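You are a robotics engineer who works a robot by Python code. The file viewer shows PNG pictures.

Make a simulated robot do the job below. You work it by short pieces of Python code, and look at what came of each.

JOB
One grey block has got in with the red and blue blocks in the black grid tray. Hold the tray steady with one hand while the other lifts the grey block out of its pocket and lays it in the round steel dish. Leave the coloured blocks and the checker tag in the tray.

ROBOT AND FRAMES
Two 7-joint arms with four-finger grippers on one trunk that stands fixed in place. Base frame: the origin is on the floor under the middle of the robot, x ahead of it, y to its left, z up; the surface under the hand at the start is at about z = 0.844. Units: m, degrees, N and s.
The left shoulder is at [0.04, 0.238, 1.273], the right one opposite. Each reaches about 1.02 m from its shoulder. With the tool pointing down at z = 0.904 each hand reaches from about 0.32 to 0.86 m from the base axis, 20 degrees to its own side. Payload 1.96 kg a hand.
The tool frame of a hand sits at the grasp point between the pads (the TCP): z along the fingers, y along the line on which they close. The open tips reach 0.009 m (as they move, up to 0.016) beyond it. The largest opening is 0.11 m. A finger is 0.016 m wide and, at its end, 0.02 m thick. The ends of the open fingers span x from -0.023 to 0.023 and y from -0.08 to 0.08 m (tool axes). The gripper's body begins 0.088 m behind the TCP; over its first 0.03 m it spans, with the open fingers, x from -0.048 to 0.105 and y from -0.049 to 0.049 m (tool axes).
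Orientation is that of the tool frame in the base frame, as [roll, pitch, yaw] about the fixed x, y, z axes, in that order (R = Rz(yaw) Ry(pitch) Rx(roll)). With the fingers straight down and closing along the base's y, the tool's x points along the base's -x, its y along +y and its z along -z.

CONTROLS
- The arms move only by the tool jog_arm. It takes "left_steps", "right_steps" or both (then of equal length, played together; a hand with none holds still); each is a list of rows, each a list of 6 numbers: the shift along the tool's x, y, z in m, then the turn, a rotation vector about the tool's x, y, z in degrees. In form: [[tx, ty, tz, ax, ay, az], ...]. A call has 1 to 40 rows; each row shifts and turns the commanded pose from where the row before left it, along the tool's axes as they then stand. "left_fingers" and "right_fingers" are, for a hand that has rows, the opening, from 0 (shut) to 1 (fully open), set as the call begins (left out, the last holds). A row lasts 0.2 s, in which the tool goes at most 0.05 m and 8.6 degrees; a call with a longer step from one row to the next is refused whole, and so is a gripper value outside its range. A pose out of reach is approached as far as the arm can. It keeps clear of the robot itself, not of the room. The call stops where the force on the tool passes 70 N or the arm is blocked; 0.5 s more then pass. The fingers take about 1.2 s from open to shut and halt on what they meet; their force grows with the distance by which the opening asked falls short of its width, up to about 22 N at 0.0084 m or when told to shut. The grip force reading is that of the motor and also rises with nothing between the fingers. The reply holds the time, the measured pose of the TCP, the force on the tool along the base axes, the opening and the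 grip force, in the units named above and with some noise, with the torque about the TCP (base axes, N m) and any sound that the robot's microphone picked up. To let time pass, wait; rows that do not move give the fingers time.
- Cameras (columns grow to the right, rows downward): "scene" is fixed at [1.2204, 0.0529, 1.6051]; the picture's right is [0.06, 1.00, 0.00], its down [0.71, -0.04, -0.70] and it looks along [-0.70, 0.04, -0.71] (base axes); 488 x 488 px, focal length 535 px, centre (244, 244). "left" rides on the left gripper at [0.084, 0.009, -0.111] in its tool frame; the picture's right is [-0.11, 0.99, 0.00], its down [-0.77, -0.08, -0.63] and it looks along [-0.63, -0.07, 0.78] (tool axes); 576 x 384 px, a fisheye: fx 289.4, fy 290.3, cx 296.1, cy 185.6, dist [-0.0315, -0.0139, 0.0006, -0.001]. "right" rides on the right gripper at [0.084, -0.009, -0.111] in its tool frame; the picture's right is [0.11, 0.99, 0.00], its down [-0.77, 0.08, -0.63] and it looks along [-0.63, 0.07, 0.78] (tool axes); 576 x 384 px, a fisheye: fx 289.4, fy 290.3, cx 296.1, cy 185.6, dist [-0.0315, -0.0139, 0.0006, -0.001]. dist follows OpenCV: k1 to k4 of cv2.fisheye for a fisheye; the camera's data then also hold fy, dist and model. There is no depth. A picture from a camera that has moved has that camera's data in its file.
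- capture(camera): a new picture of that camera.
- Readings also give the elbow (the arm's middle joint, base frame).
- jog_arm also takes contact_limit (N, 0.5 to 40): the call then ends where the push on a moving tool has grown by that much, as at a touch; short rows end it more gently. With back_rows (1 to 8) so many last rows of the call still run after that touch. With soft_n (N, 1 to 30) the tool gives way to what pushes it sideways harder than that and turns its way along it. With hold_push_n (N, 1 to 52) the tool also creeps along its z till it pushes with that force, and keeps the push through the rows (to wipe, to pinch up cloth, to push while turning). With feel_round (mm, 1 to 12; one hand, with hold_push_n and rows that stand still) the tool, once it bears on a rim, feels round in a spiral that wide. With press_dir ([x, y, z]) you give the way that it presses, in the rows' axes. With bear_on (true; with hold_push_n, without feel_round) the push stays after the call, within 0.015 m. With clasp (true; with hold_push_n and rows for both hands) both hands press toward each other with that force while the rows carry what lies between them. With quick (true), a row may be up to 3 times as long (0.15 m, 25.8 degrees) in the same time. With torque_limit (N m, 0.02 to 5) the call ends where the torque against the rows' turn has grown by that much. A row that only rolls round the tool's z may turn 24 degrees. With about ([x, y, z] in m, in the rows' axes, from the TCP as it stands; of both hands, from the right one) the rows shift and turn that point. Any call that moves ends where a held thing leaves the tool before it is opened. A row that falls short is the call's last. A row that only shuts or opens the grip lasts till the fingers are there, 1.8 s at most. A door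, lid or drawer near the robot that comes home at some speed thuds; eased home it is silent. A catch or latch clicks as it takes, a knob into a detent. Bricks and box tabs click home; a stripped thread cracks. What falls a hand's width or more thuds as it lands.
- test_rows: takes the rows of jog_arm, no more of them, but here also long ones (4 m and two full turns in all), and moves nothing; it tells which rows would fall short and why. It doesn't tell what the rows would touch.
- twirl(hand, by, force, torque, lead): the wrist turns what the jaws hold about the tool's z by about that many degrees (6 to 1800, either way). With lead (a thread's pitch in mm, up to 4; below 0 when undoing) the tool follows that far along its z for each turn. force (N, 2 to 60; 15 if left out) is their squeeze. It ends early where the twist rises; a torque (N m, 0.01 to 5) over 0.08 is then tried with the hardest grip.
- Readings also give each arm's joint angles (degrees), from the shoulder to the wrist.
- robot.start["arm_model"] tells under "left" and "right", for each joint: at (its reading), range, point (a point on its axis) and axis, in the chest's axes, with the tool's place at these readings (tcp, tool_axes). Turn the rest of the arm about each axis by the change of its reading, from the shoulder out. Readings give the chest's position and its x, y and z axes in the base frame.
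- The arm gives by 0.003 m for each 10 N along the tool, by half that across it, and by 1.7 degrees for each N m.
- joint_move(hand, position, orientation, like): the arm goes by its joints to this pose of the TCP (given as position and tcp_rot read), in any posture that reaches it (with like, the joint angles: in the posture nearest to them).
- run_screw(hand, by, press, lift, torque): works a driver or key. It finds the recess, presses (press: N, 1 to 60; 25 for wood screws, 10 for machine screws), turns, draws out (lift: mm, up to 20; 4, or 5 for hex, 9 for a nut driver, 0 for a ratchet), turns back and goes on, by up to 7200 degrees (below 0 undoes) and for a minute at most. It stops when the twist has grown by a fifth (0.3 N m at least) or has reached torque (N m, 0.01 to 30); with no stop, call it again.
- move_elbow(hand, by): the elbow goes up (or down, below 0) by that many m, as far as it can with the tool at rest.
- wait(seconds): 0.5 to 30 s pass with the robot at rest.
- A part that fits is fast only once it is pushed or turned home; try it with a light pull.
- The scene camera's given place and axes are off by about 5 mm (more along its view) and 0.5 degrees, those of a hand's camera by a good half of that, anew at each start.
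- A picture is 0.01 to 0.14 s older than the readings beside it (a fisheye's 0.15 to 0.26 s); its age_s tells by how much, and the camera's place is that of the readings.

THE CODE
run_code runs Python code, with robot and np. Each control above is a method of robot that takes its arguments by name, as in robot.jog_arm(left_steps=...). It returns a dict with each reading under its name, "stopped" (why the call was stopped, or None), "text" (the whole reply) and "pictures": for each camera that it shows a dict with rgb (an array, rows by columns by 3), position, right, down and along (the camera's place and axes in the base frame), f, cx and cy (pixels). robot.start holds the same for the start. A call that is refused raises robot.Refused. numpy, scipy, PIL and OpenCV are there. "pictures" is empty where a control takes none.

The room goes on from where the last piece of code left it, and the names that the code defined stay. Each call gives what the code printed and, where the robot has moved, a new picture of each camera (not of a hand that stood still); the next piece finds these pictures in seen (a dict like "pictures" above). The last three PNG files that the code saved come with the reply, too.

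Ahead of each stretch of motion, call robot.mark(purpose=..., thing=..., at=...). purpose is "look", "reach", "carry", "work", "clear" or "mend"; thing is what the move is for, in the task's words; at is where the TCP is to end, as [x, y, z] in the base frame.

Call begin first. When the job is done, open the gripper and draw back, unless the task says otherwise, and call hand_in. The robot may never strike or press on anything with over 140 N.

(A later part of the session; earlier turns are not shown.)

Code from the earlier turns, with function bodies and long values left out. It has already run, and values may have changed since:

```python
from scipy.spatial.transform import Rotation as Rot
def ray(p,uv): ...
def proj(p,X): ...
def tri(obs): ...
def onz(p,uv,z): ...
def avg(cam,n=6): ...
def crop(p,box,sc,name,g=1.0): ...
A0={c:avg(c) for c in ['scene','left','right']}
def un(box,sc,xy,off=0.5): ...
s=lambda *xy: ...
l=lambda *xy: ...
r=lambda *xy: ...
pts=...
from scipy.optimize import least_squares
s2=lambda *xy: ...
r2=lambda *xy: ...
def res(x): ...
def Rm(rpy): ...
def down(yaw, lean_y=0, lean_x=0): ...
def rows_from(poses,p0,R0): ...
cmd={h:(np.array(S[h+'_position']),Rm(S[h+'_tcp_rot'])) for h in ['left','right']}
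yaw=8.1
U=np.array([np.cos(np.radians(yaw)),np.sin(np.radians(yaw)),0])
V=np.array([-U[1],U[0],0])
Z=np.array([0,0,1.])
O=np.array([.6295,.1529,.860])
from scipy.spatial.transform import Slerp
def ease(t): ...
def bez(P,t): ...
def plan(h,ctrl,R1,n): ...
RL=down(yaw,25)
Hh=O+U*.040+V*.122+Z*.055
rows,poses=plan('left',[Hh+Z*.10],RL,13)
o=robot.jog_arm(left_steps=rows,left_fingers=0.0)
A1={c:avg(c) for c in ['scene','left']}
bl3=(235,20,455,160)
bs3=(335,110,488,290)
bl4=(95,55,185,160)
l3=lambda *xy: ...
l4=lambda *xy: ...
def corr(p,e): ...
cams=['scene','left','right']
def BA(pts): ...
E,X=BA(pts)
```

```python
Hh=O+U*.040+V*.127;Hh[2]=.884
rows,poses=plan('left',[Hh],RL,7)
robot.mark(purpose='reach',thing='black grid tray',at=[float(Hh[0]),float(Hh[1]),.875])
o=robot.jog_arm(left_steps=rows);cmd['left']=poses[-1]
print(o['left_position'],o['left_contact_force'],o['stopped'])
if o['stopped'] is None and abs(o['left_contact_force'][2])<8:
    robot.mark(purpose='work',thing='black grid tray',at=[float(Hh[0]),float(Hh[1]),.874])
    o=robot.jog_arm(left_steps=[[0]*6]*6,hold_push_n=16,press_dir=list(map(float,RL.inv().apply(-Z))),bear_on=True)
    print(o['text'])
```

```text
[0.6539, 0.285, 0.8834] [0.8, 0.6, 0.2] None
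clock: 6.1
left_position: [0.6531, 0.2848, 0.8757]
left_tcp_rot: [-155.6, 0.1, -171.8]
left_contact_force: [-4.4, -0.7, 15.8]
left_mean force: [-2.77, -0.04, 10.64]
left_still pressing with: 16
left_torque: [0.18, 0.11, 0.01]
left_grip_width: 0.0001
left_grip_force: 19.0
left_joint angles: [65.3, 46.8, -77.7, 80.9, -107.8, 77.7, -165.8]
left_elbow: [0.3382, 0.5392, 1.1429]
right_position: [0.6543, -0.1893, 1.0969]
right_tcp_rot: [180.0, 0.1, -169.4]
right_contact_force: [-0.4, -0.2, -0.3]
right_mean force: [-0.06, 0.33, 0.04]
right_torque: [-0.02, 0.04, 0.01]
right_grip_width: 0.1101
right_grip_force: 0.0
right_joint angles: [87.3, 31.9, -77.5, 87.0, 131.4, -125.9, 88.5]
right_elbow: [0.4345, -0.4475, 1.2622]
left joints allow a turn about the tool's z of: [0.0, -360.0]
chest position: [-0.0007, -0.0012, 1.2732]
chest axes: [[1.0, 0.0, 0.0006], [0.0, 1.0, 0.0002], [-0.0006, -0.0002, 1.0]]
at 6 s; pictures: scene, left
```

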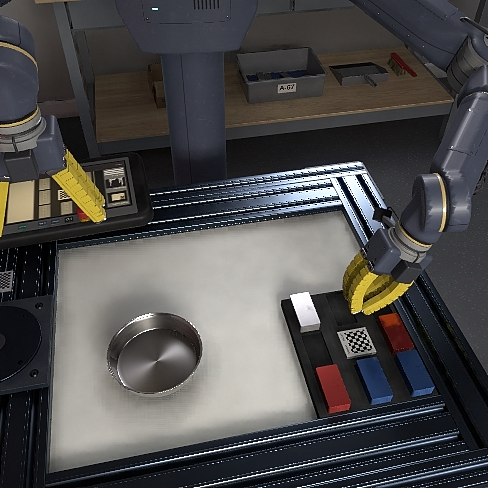

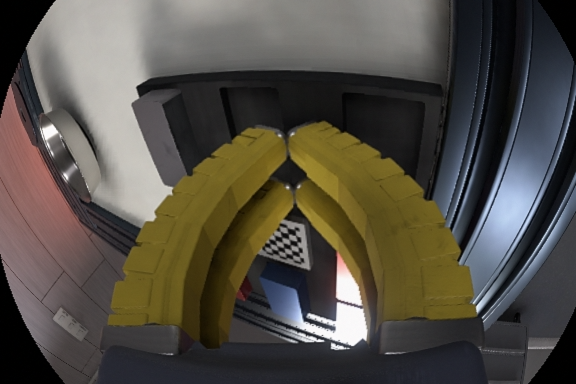

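```python
G=np.mean([X[k] for k in X if k.startswith('g_')],0);print(G)
RR=down(yaw)
rows,poses=plan('right',[G+Z*.17-V*.005,G+Z*.05],RR,16)
print(np.linalg.norm(np.array(rows)[:,:3],axis=1).max());t=robot.test_rows(right_steps=rows)['text'];print(t)
if t.startswith('every'):
    robot.mark(purpose='reach',thing='grey block',at=list(map(float,G)))
    o=robot.jog_arm(right_steps=rows,right_fingers=0.55);cmd['right']=poses[-1]
    print(o['text'])
    A2={c:avg(c) for c in cams}
    for c in A2:A2[c]['name']=c
    crop(A2['right'],(180,0,480,230),4,'a.png',.7)
    crop(A2['left'],(0,0,300,230),4,'b.png',.7)
```

```text
[0.6645 0.191  0.876 ]
0.0410905041132303
every row is in reach
clock: 9.9
left_position: [0.6531, 0.2849, 0.8757]
left_tcp_rot: [-155.1, 0.1, -171.6]
left_contact_force: [-4.9, 0.7, 17.6]
left_still pressing with: 16
left_torque: [0.19, 0.13, 0.03]
left_grip_width: 0.0001
left_grip_force: 19.3
left_joint angles: [65.1, 46.9, -77.5, 80.8, -107.4, 77.5, -166.1]
left_elbow: [0.3389, 0.5386, 1.1412]
right_position: [0.6663, 0.1909, 0.9245]
right_tcp_rot: [-180.0, -0.2, -172.2]
right_contact_force: [0.0, 0.0, -0.3]
right_torque: [0.01, 0.0, -0.01]
right_grip_width: 0.0616
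right_grip_force: 2.3
right_joint angles: [76.1, -19.0, -80.3, 34.8, 104.5, -105.8, 78.8]
right_elbow: [0.4375, -0.0639, 1.1799]
right joints allow a turn about the tool's z of: [90.0, -250.0]
chest position: [-0.0008, -0.0012, 1.2732]
chest axes: [[1.0, 0.0, 0.0006], [0.0, 1.0, 0.0002], [-0.0006, -0.0002, 1.0]]
at 10 s; pictures: scene, right, a.png, b.png
```

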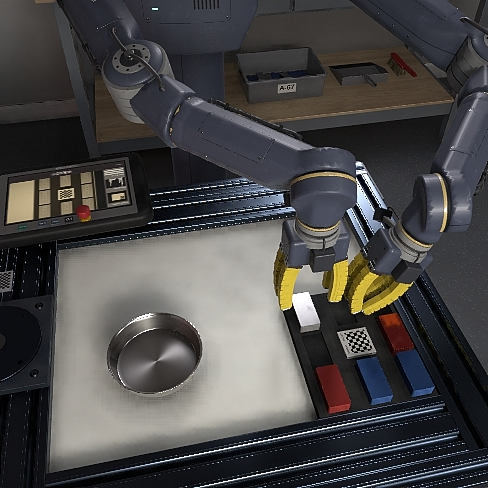

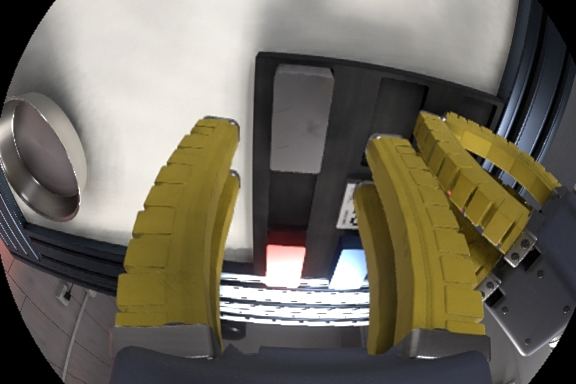

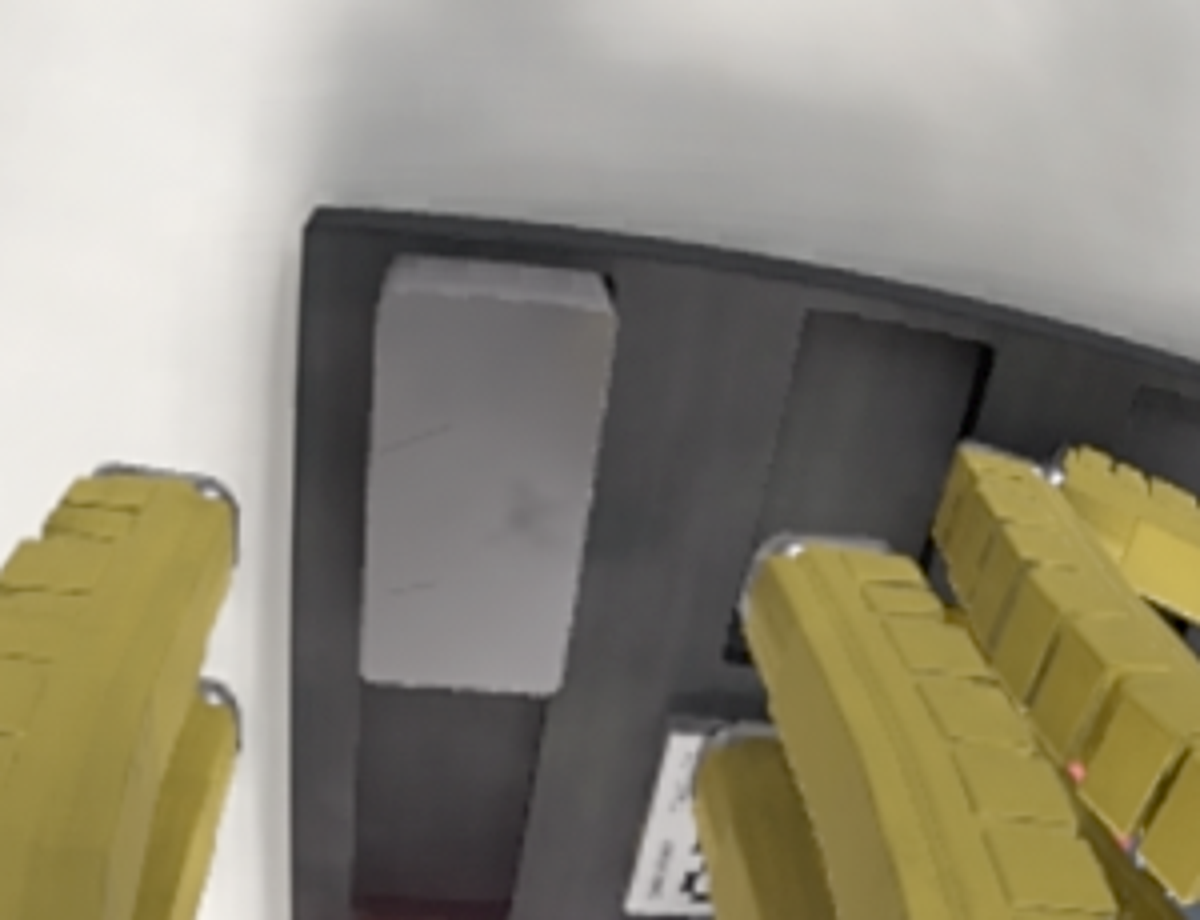

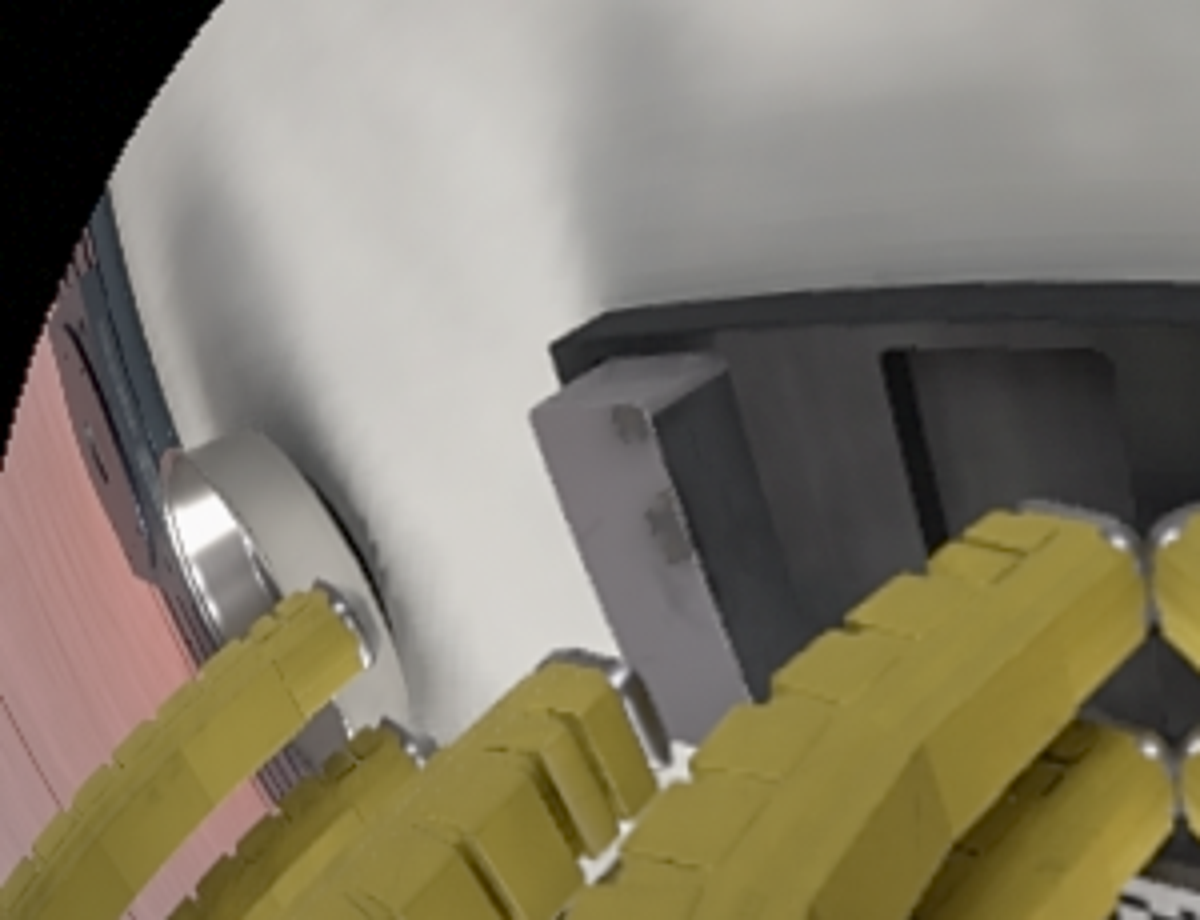

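```python
r5=lambda *xy:(A2['right'],un((180,0),4,xy))
l5=lambda *xy:(A2['left'],un((0,0),4,xy))
pts['g_near_right']+=[r5(378,292),l5(529,412)]
pts['g_near_left']+=[r5(617,314),l5(648,412)]
pts['g_far_right']+=[r5(360,682)]
pts['g_far_left']+=[r5(558,696)]
pts['mp1']+=[r5(806,308),l5(878,350)]
pts['mp2']+=[r5(998,347),l5(1112,358)]
pts['mp4']+=[r5(722,662)]
pts['tray_near_right']+=[r5(303,229),l5(549,347)]
pts['tray_bot']=[r5(318,205),l5(606,310),r(348,90)]
E,X=BA(pts)
for c in E: print(c,E[c][:3],np.degrees(E[c][3:]))
for k in X: print(k,X[k],np.round([(X[k]-O)@U,(X[k]-O)@V],4))
G=np.mean([X[k] for k in X if k.startswith('g_')],0);print(G)
cc=lambda ob:(corr(ob[0],E[ob[0]['name']]),ob[1])
print('right tips',tri([cc(r5(205,478)),cc(l5(335,590))]),tri([cc(r5(790,535)),cc(l5(612,658))]))
print('left tip',tri([cc(r5(965,443)),cc(l5(1025,503))]))
rim=[s2(*q) for q in [(135,490),(200,320),(350,190),(540,138),(720,168),(850,275),(902,420),(850,600),(700,735),(500,790),(300,755),(170,640)]]+[r2(*q) for q in [(100,550),(300,220),(560,130),(760,175),(900,310),(950,470),(890,660),(720,810),(460,880),(240,810),(130,670)]]+[l4(*q) for q in [(85,280),(120,150),(200,103),(380,210),(480,390),(535,620),(500,735),(430,763),(300,710),(210,620)]]
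rim=[cc(q) for q in rim]
f=least_squares(res,[.75,-.06,.88,.08]);print('rim',f.x,np.abs(f.fun).max())
```

```text
rms px 0.33134177203355225
scene [ 0.0003 -0.0002 -0.0016] [ 0.0086  0.1055 -0.0381]
left [ 0.0044  0.0005 -0.0014] [ 0.1117  0.191  -0.1515]
right [-0.0005 -0.0002 -0.0001] [-0.0736 -0.2711 -0.0785]
g_near_right [0.6334 0.1695 0.8744] [0.0062 0.0158]
g_near_left [0.6286 0.2035 0.8744] [0.0062 0.0502]
g_far_right [0.7008 0.1799 0.8761] [0.0744 0.0166]
g_far_left [0.6958 0.2135 0.8759] [0.0742 0.0506]
tray_near_right [0.6304 0.1553 0.8577] [0.0013 0.0022]
tray_near_left [0.6021 0.3422 0.8571] [-0.0004  0.1912]
tag1 [0.7062 0.2407 0.8624] [0.0883 0.0761]
tag2 [0.6988 0.2911 0.8625] [0.0881 0.1271]
tag3 [0.75   0.2977 0.8637] [0.1397 0.1264]
tag4 [0.7569 0.2487 0.8631] [0.1396 0.0769]
redL1 [0.6868 0.3141 0.8754] [0.0795 0.1515]
redL2 [0.681  0.3478 0.8739] [0.0785 0.1857]
redR [0.7751 0.2262 0.8736] [0.1544 0.052 ]
blueM [0.7656 0.2921 0.8744] [0.1543 0.1187]
blueM2 [0.7698 0.2594 0.8746] [0.1539 0.0857]
mp1 [0.6219 0.2358 0.8586] [0.0042 0.0831]
mp2 [0.6169 0.2712 0.8586] [0.0042 0.1189]
mp3 [0.6865 0.2814 0.8591] [0.0746 0.1192]
mp4 [0.6918 0.2459 0.8595] [0.0748 0.0833]
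lp1 [0.6124 0.3022 0.858 ] [0.0041 0.1502]
lp2 [0.6076 0.3373 0.858 ] [0.0043 0.1857]
dish [ 0.7411 -0.0582  0.8565] [ 0.0807 -0.2247]
tray_bot [0.6295 0.1558 0.8437] [0.0004 0.0029]
[0.6646 0.1916 0.8752]
right tips (array([0.6475, 0.154 , 0.9139]), [0.0005, 0.0005]) (array([0.6417, 0.2275, 0.9072]), [0.0004, 0.0004])
left tip (array([0.6321, 0.266 , 0.8709]), [0.0002, 0.0002])
rim [ 0.7417 -0.0581  0.8858  0.075 ] 0.002654704042143227
at 10 s; pictures: none, as the robot has not moved
```

```python
off=np.array(o['right_position'])-cmd['right'][0]
Gt=np.array([G[0],G[1],.8772])
rows,poses=plan('right',[Gt-off],RR,5)
robot.mark(purpose='reach',thing='grey block',at=list(map(float,Gt)))
o=robot.jog_arm(right_steps=rows);cmd['right']=poses[-1]
print(o['right_position'],o['right_contact_force'],o['stopped'])
if o['stopped'] is None and np.linalg.norm(o['right_contact_force'])<4:
    o=robot.jog_arm(right_steps=[[0]*6],right_fingers=0.18)
print(o['text'])
```

```text
[0.6608, 0.1927, 0.8807] [-0.1, -0.1, 0.3] None
clock: 12.2
left_position: [0.6531, 0.2849, 0.8757]
left_tcp_rot: [-155.1, 0.1, -171.6]
left_contact_force: [-5.0, -0.1, 16.1]
left_mean force: [-4.68, 0.21, 16.72]
left_still pressing with: 16
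left_torque: [0.17, 0.11, 0.03]
left_grip_width: 0.0001
left_grip_force: 19.7
left_joint angles: [65.1, 46.9, -77.5, 80.8, -107.4, 77.5, -166.1]
left_elbow: [0.3389, 0.5386, 1.1412]
right_position: [0.6629, 0.1927, 0.88]
right_tcp_rot: [-180.0, -0.1, -172.2]
right_contact_force: [-0.1, -2.2, 1.0]
right_mean force: [-0.06, -0.69, 0.92]
right_torque: [-0.02, -0.03, -0.03]
right_grip_width: 0.0316
right_grip_force: 22.9
right_joint angles: [72.7, -20.5, -81.0, 30.6, 100.1, -100.8, 74.4]
right_elbow: [0.4261, -0.0501, 1.1565]
right joints allow a turn about the tool's z of: [100.0, -240.0]
chest position: [-0.0008, -0.0013, 1.2732]
chest axes: [[1.0, -0.0001, 0.0007], [0.0001, 1.0, 0.0003], [-0.0007, -0.0003, 1.0]]
at 12 s; pictures: scene, right
```

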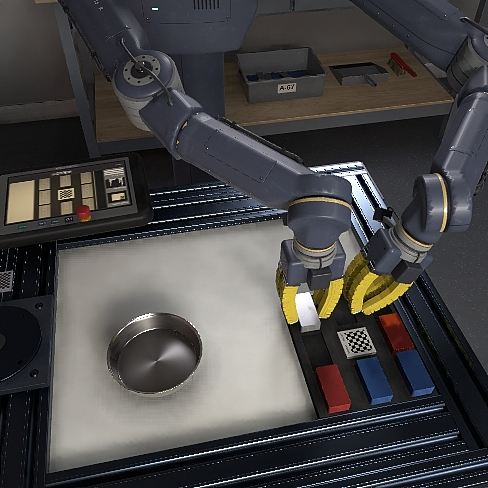

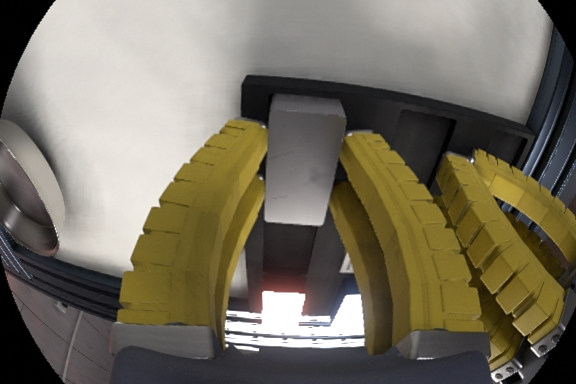

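```python
A3={c:avg(c) for c in cams}
for c in A3:A3[c]['name']=c
crop(A3['right'],(200,60,400,240),5,'a.png',.7)
crop(A3['left'],(70,60,270,240),5,'b.png',.7)
crop(A3['scene'],(270,260,370,350),10,'c.png',.7)
```

```text
at 12 s; pictures: a.png, b.png, c.png
```

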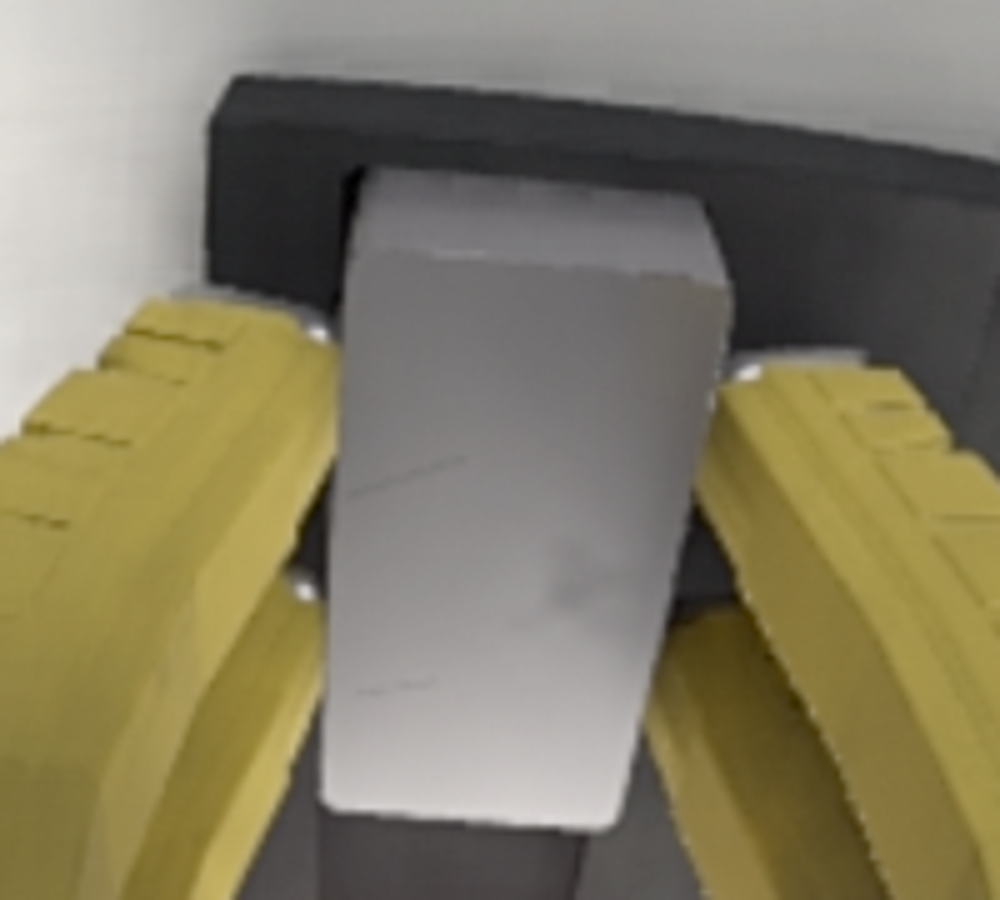

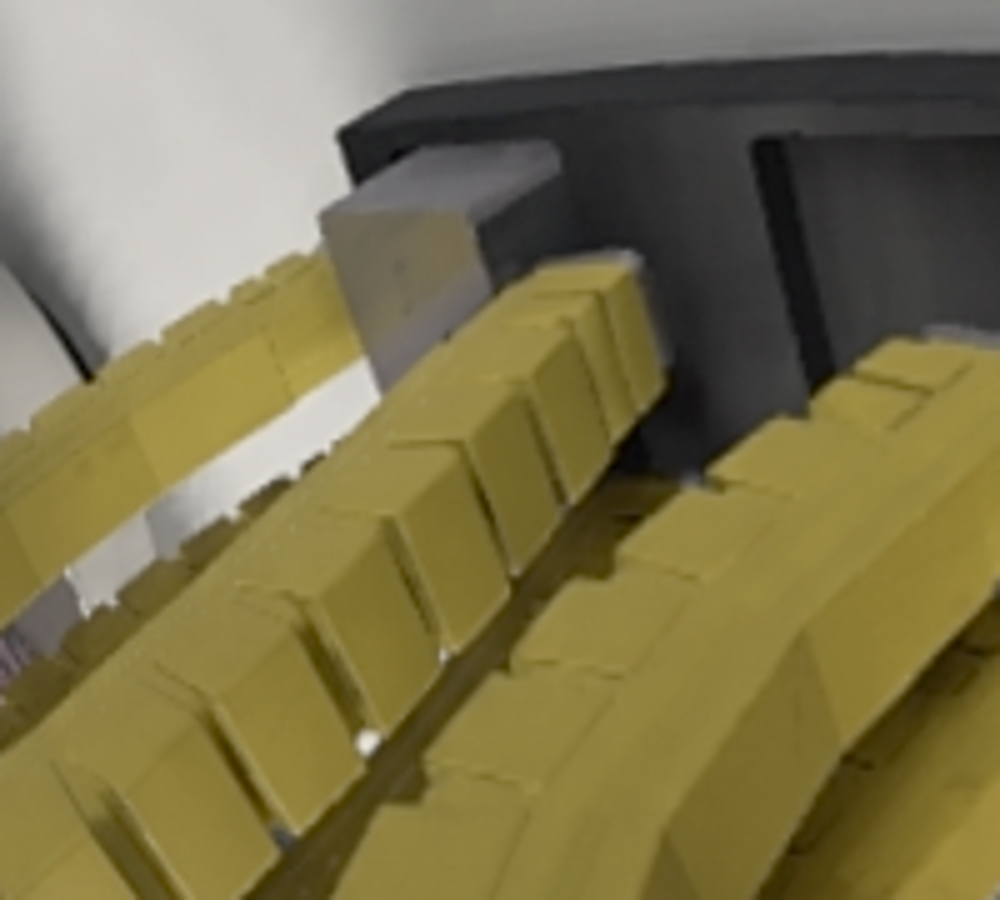

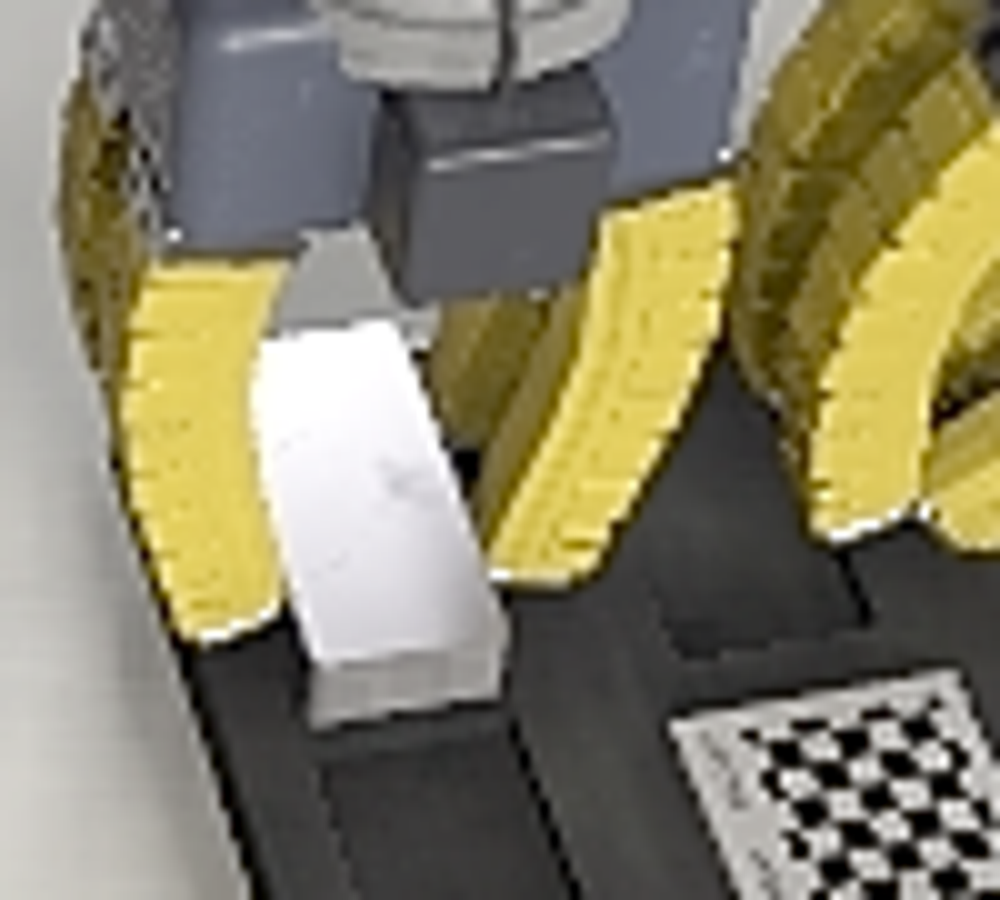

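```python
D=np.array([.7414,-.0581,.8565])
p0=cmd['right'][0]
poses=[(p0+Z*d,RR) for d in [.002,.006,.012,.020,.031,.042]]
rows=rows_from(poses,*cmd['right'])
robot.mark(purpose='carry',thing='grey block',at=[float(D[0]),float(D[1]),.884])
o=robot.jog_arm(right_steps=rows);cmd['right']=poses[-1]
print(o['text'])
A4={c:avg(c) for c in cams}
for c in A4:A4[c]['name']=c
crop(A4['right'],(200,60,400,240),5,'a.png',.7)
crop(A4['left'],(40,60,240,240),5,'b.png',.7)
crop(A4['scene'],(270,260,370,350),10,'c.png',.7)
```

```text
clock: 14.6
left_position: [0.6531, 0.2849, 0.8757]
left_tcp_rot: [-155.1, 0.1, -171.5]
left_contact_force: [-4.8, 0.5, 16.0]
left_still pressing with: 16
left_torque: [0.19, 0.13, 0.02]
left_grip_width: 0.0001
left_grip_force: 19.0
left_joint angles: [65.1, 46.9, -77.5, 80.8, -107.4, 77.5, -166.1]
left_elbow: [0.3389, 0.5386, 1.1412]
right_position: [0.662, 0.1917, 0.9211]
right_tcp_rot: [-180.0, -0.2, -172.2]
right_contact_force: [-0.5, 0.3, -1.3]
right_torque: [0.03, -0.01, 0.02]
right_grip_width: 0.0307
right_grip_force: 22.9
right_joint angles: [75.2, -18.6, -79.4, 36.0, 103.2, -106.2, 79.6]
right_elbow: [0.4387, -0.0676, 1.1736]
right joints allow a turn about the tool's z of: [90.0, -250.0]
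chest position: [-0.0007, -0.0012, 1.2732]
chest axes: [[1.0, 0.0, 0.0006], [0.0, 1.0, 0.0001], [-0.0006, -0.0001, 1.0]]
at 15 s; pictures: scene, right, a.png, b.png, c.png
```

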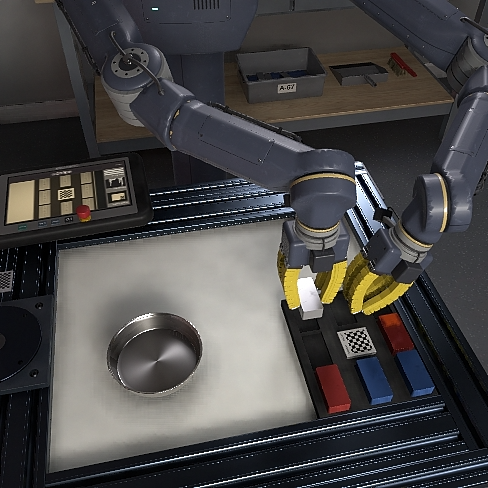

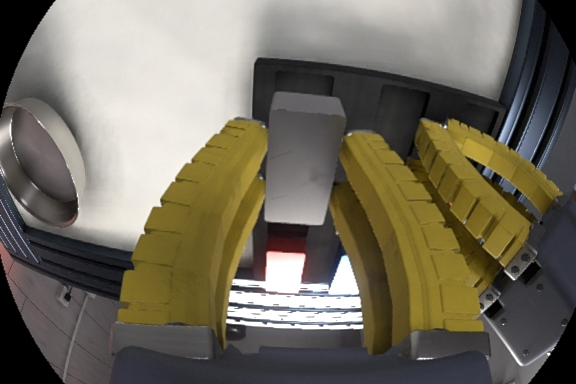

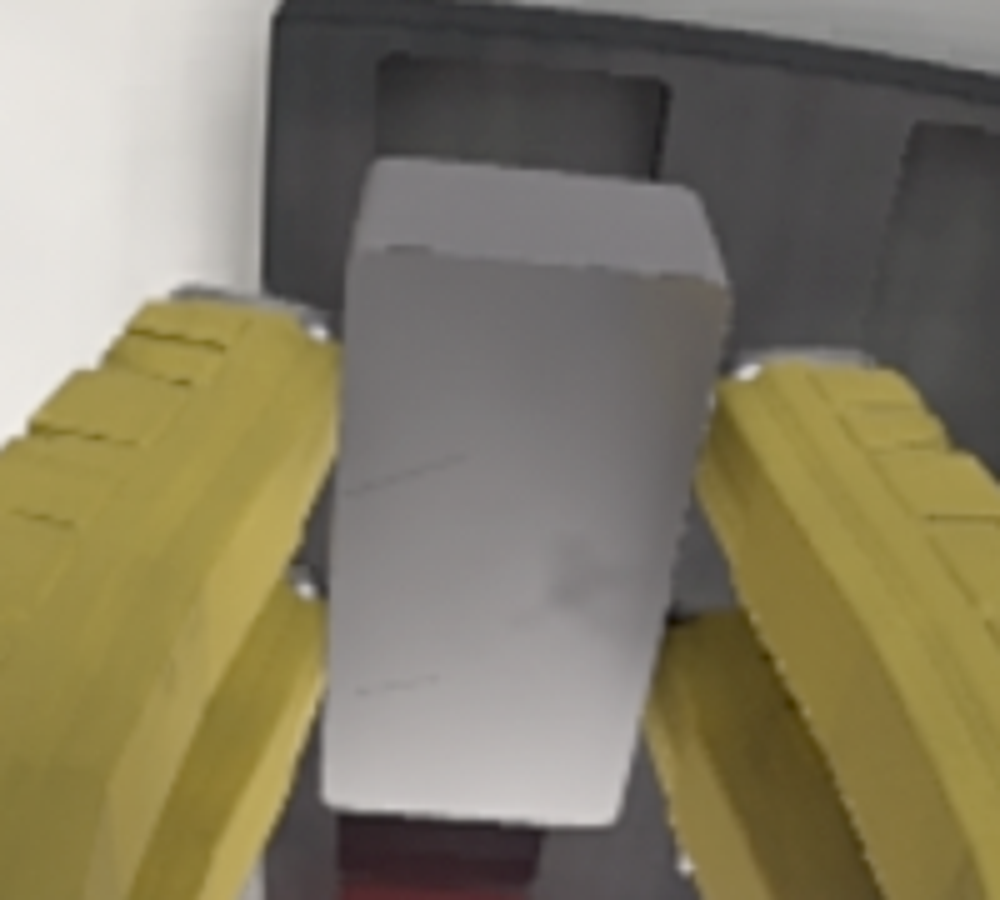

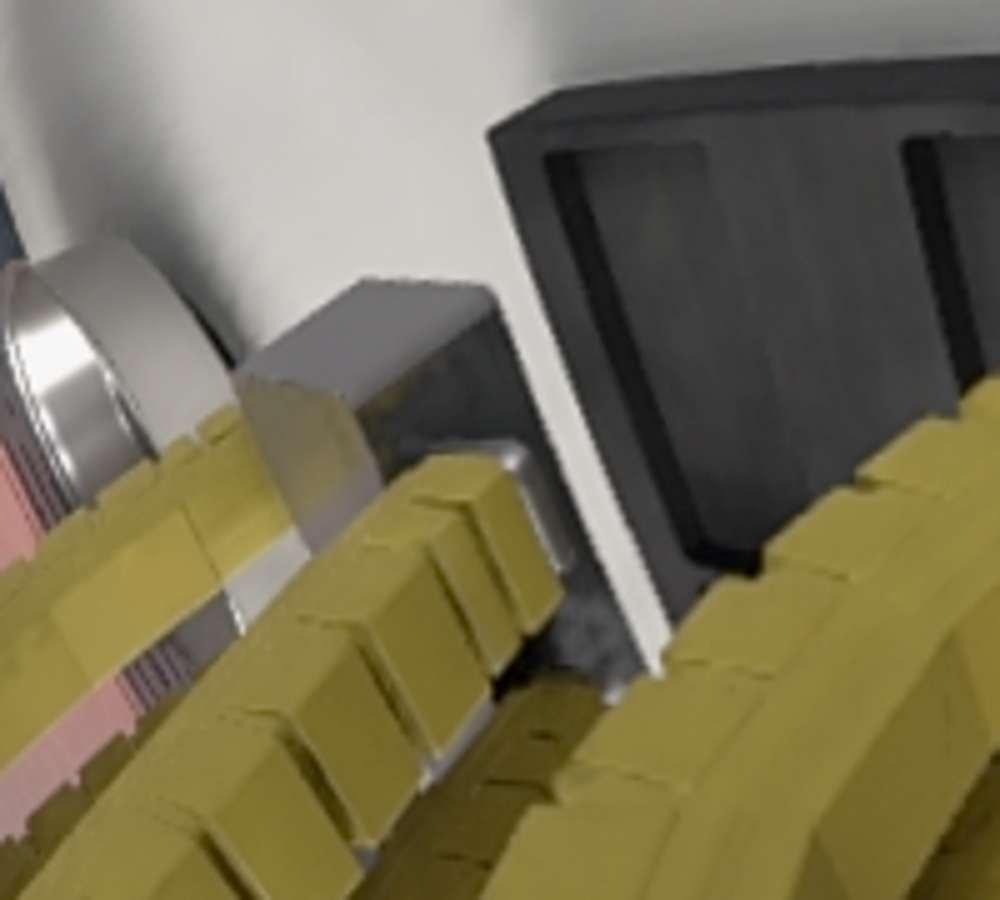

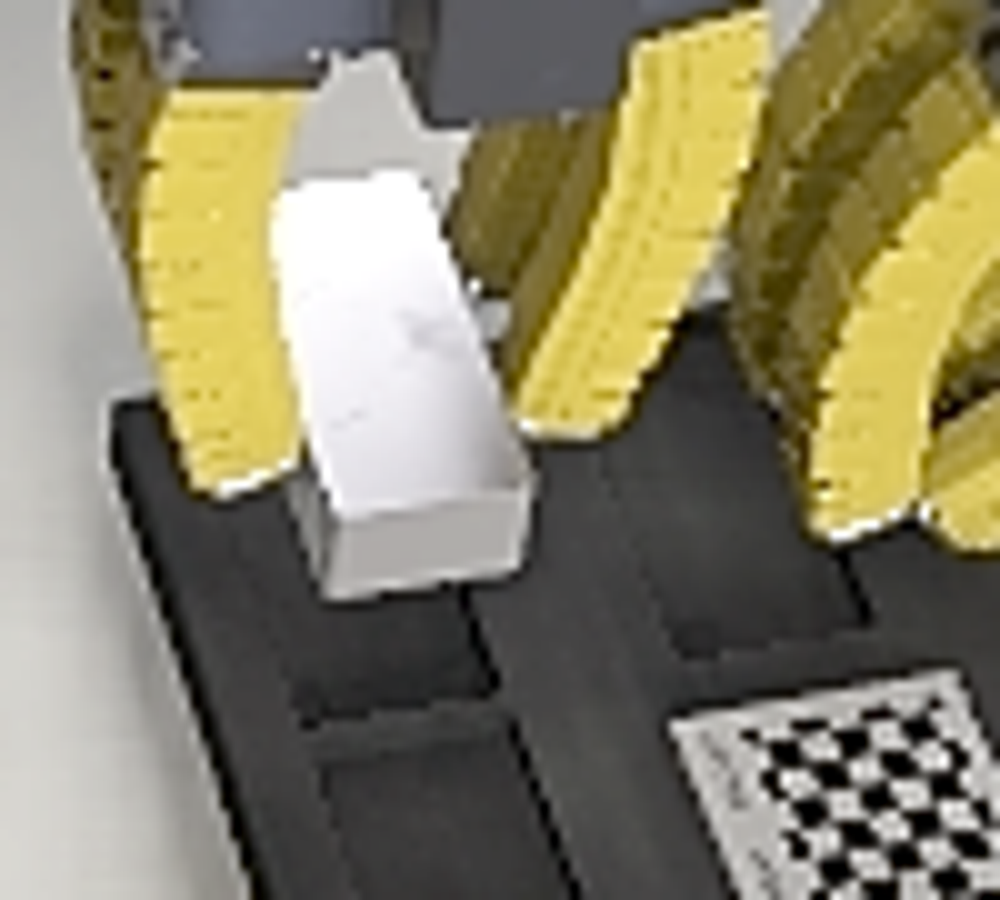

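```python
p0=cmd['right'][0]
Dt=np.array([D[0]-.001,D[1],.896])
rows,poses=plan('right',[p0+np.array([.008,-.03,.05]),Dt+Z*.125,Dt],RR,15)
for p,_ in poses: print(round(np.linalg.norm(p[:2]-D[:2]),3),round(p[2]-.027,3),end=' | ')
t=robot.test_rows(right_steps=rows)['text'];print(t)
ok=all(p[2]-.027>.90 for p,_ in poses if .028<np.linalg.norm(p[:2]-D[:2])<.13)
if t.startswith('every') and ok:
    o=robot.jog_arm(right_steps=rows);cmd['right']=poses[-1]
    print(o['right_position'],o['right_contact_force'],o['right_grip_width'],o['stopped'])
    if o['stopped'] is None and o['right_grip_width']>.028:
        o=robot.jog_arm(right_steps=[[0,0,.003,0,0,0]]*9,contact_limit=3)
        print(o['text'])
```

```text
0.26 0.897 | 0.251 0.905 | 0.237 0.915 | 0.217 0.925 | 0.191 0.934 | 0.163 0.941 | 0.132 0.946 | 0.1 0.947 | 0.069 0.944 | 0.041 0.935 | 0.02 0.92 | 0.007 0.901 | 0.002 0.884 | 0.001 0.873 | 0.001 0.869 | every row is in reach
[0.7402, -0.0588, 0.8942] [-0.5, 0.9, -0.8] 0.0307 None
clock: 19.6
left_position: [0.6531, 0.2849, 0.8757]
left_tcp_rot: [-155.1, 0.1, -171.5]
left_contact_force: [-5.3, 0.4, 16.6]
left_still pressing with: 16
left_torque: [0.19, 0.11, 0.03]
left_grip_width: 0.0001
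left_grip_force: 18.5
left_joint angles: [65.1, 46.9, -77.5, 80.8, -107.4, 77.5, -166.1]
left_elbow: [0.3389, 0.5386, 1.1412]
right_position: [0.74, -0.0574, 0.8843]
right_tcp_rot: [179.9, -0.1, -172.3]
right_contact_force: [-0.4, 0.6, -0.5]
right_torque: [0.0, 0.0, 0.02]
right_grip_width: 0.0312
right_grip_force: 23.4
right_joint angles: [71.7, 7.0, -75.7, 49.9, 102.0, -105.7, 66.8]
right_elbow: [0.4653, -0.2589, 1.1415]
right joints allow a turn about the tool's z of: [110.0, -240.0]
chest position: [-0.0007, -0.0012, 1.2732]
chest axes: [[1.0, 0.0, 0.0006], [0.0, 1.0, 0.0002], [-0.0006, -0.0002, 1.0]]
stopped in row 6 (right hand): the force on the tool changed by as much as was asked; the commanded pose now lies on the row's line, as far along as the tool got
at 20 s; pictures: scene, right
```

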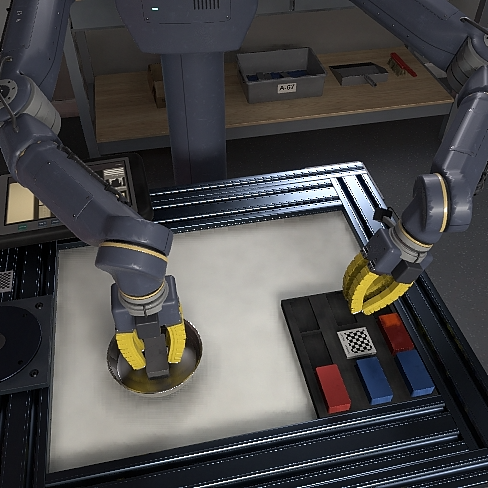

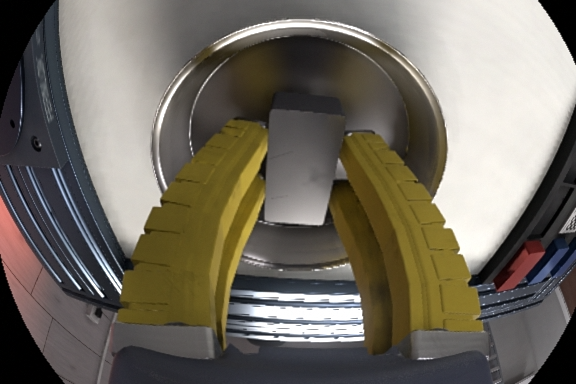

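```python
cmd['right']=(np.array(o['right_position']),RR);cmd['left']=(np.array(o['left_position']),RL)
pr=cmd['right'][0];pl=cmd['left'][0]
er=pr+np.array([-.07,-.07,.17]);el=pl+np.array([-.07,.01,.17])
robot.mark(purpose='clear',thing='grey block',at=list(map(float,er)))
o=robot.jog_arm(right_steps=[[0]*6],right_fingers=0.45)
print(o['right_grip_width'],o['right_contact_force'],o['stopped'],[x for x in o['text'].split('\n') if 'sound' in x or 'press' in x])
rr,posr=plan('right',[pr+Z*.11,pr+Z*.14,er],RR,10)
rl,posl=plan('left',[pl+Z*.11,pl+Z*.14,el],RL,10)
print([p-pr for p,_ in posr[:5]])
t=robot.test_rows(right_steps=rr,left_steps=rl)['text'];print(t)
if t.startswith('every') and o['right_grip_width']>.044:
    o=robot.jog_arm(right_steps=rr[:4],left_steps=rl[:4]);print(o['stopped'])
    if o['stopped'] is None:
        o=robot.jog_arm(right_steps=rr[4:],left_steps=rl[4:],left_fingers=1.0,right_fingers=1.0)
    print(o['text'])
    A5=avg('scene')
    crop(A5,(90,270,455,430),3.5,'a.png',.8)
    crop(A0['scene'],(90,270,455,430),3.5,'b.png',.8)
```

```text
0.0517 [-0.6, -0.2, 0.5] None ['left_still pressing with: 16']
[array([-0.    , -0.    ,  0.0062]), array([-0.    , -0.    ,  0.0231]), array([-0.0003, -0.0003,  0.048 ]), array([-0.0018, -0.0018,  0.0781]), array([-0.0072, -0.0072,  0.11  ])]
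every row is in reach
None
clock: 23.4
left_position: [0.5832, 0.2947, 1.0385]
left_tcp_rot: [-155.0, 0.3, -172.0]
left_contact_force: [-0.3, -1.2, 0.0]
left_torque: [0.01, 0.0, -0.01]
left_grip_width: 0.1099
left_grip_force: 0.1
left_joint angles: [76.9, 58.5, -75.7, 102.3, -106.4, 89.3, -157.2]
left_elbow: [0.2926, 0.6021, 1.2216]
right_position: [0.6702, -0.1262, 1.0524]
right_tcp_rot: [179.8, 0.2, -172.1]
right_contact_force: [0.2, -0.3, 0.1]
right_torque: [0.0, -0.01, -0.06]
right_grip_width: 0.11
right_grip_force: 0.1
right_joint angles: [84.1, 24.6, -78.8, 82.2, 124.8, -120.9, 90.1]
right_elbow: [0.4527, -0.3893, 1.2371]
left joints allow a turn about the tool's z of: [10.0, -360.0]
right joints allow a turn about the tool's z of: [120.0, -280.0]
chest position: [-0.0003, -0.0005, 1.2731]
chest axes: [[1.0, 0.0, 0.0], [0.0, 1.0, 0.0], [0.0, 0.0, 1.0]]
at 23 s; pictures: scene, right, left, a.png, b.png
```

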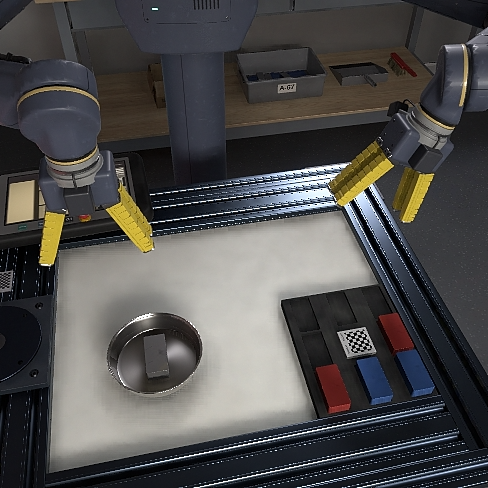

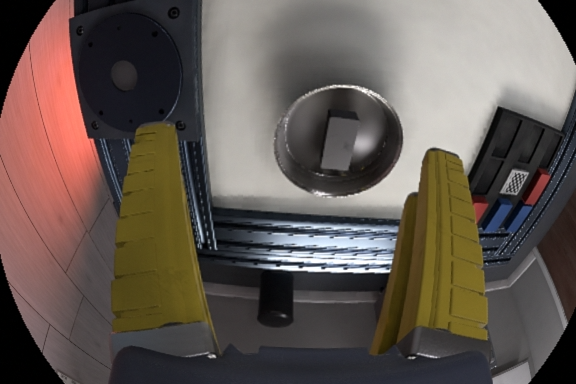

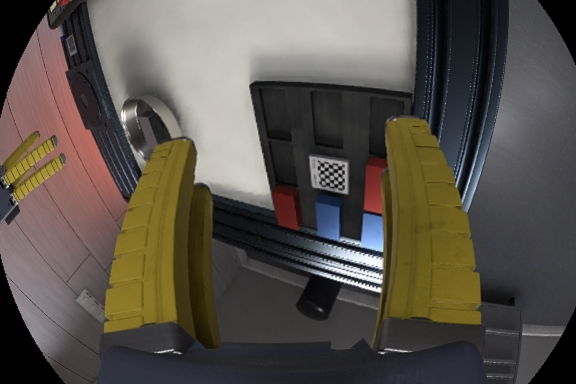

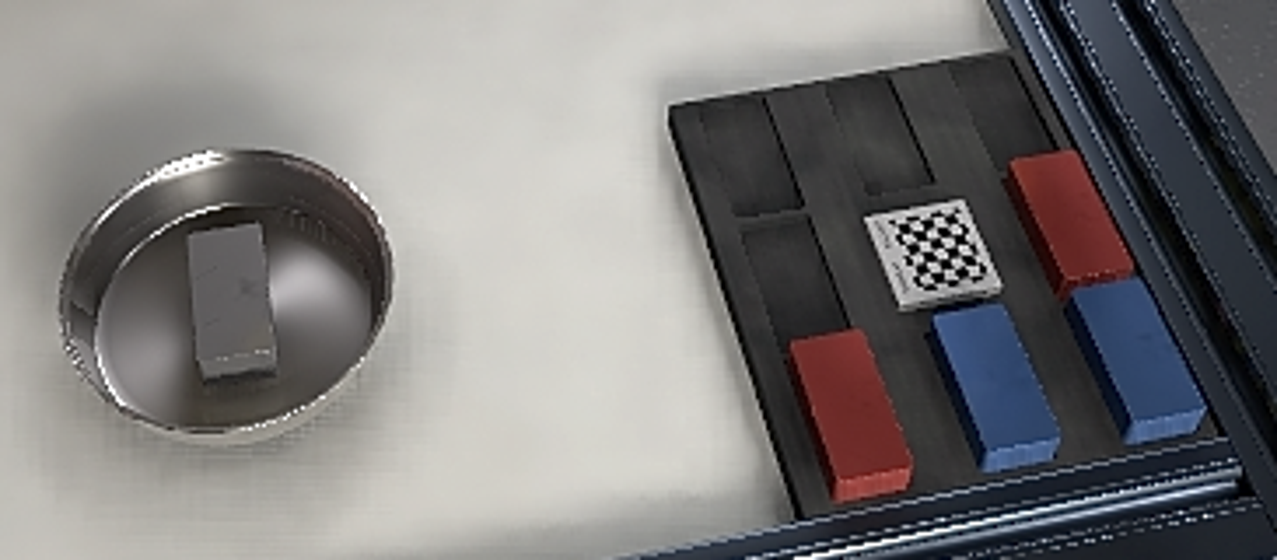

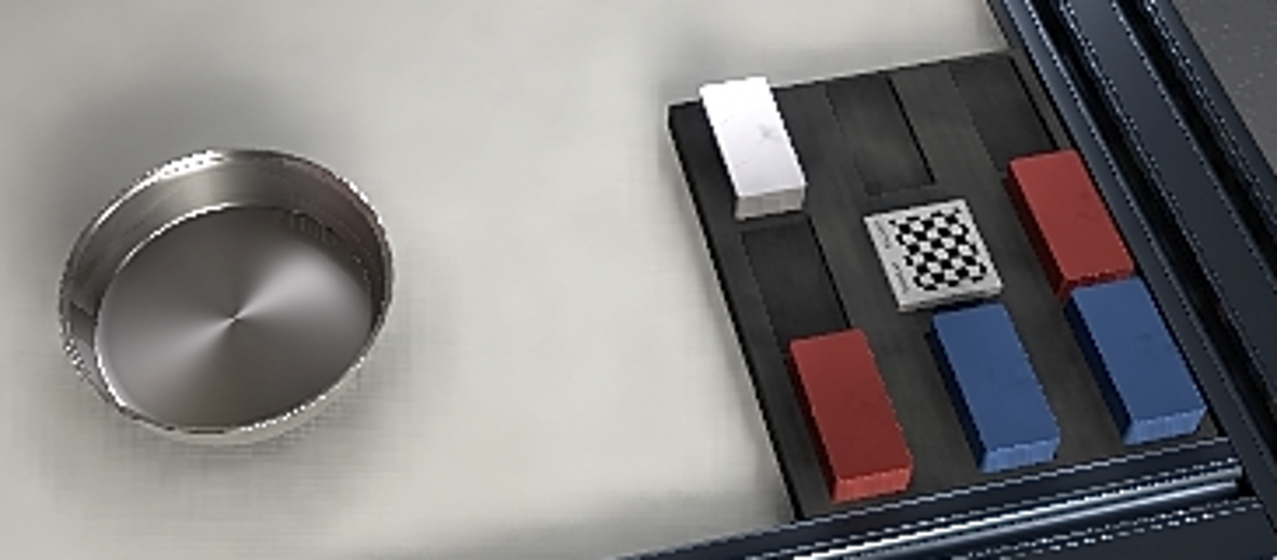

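Request:
hand_in()

```text
Handed in.
```

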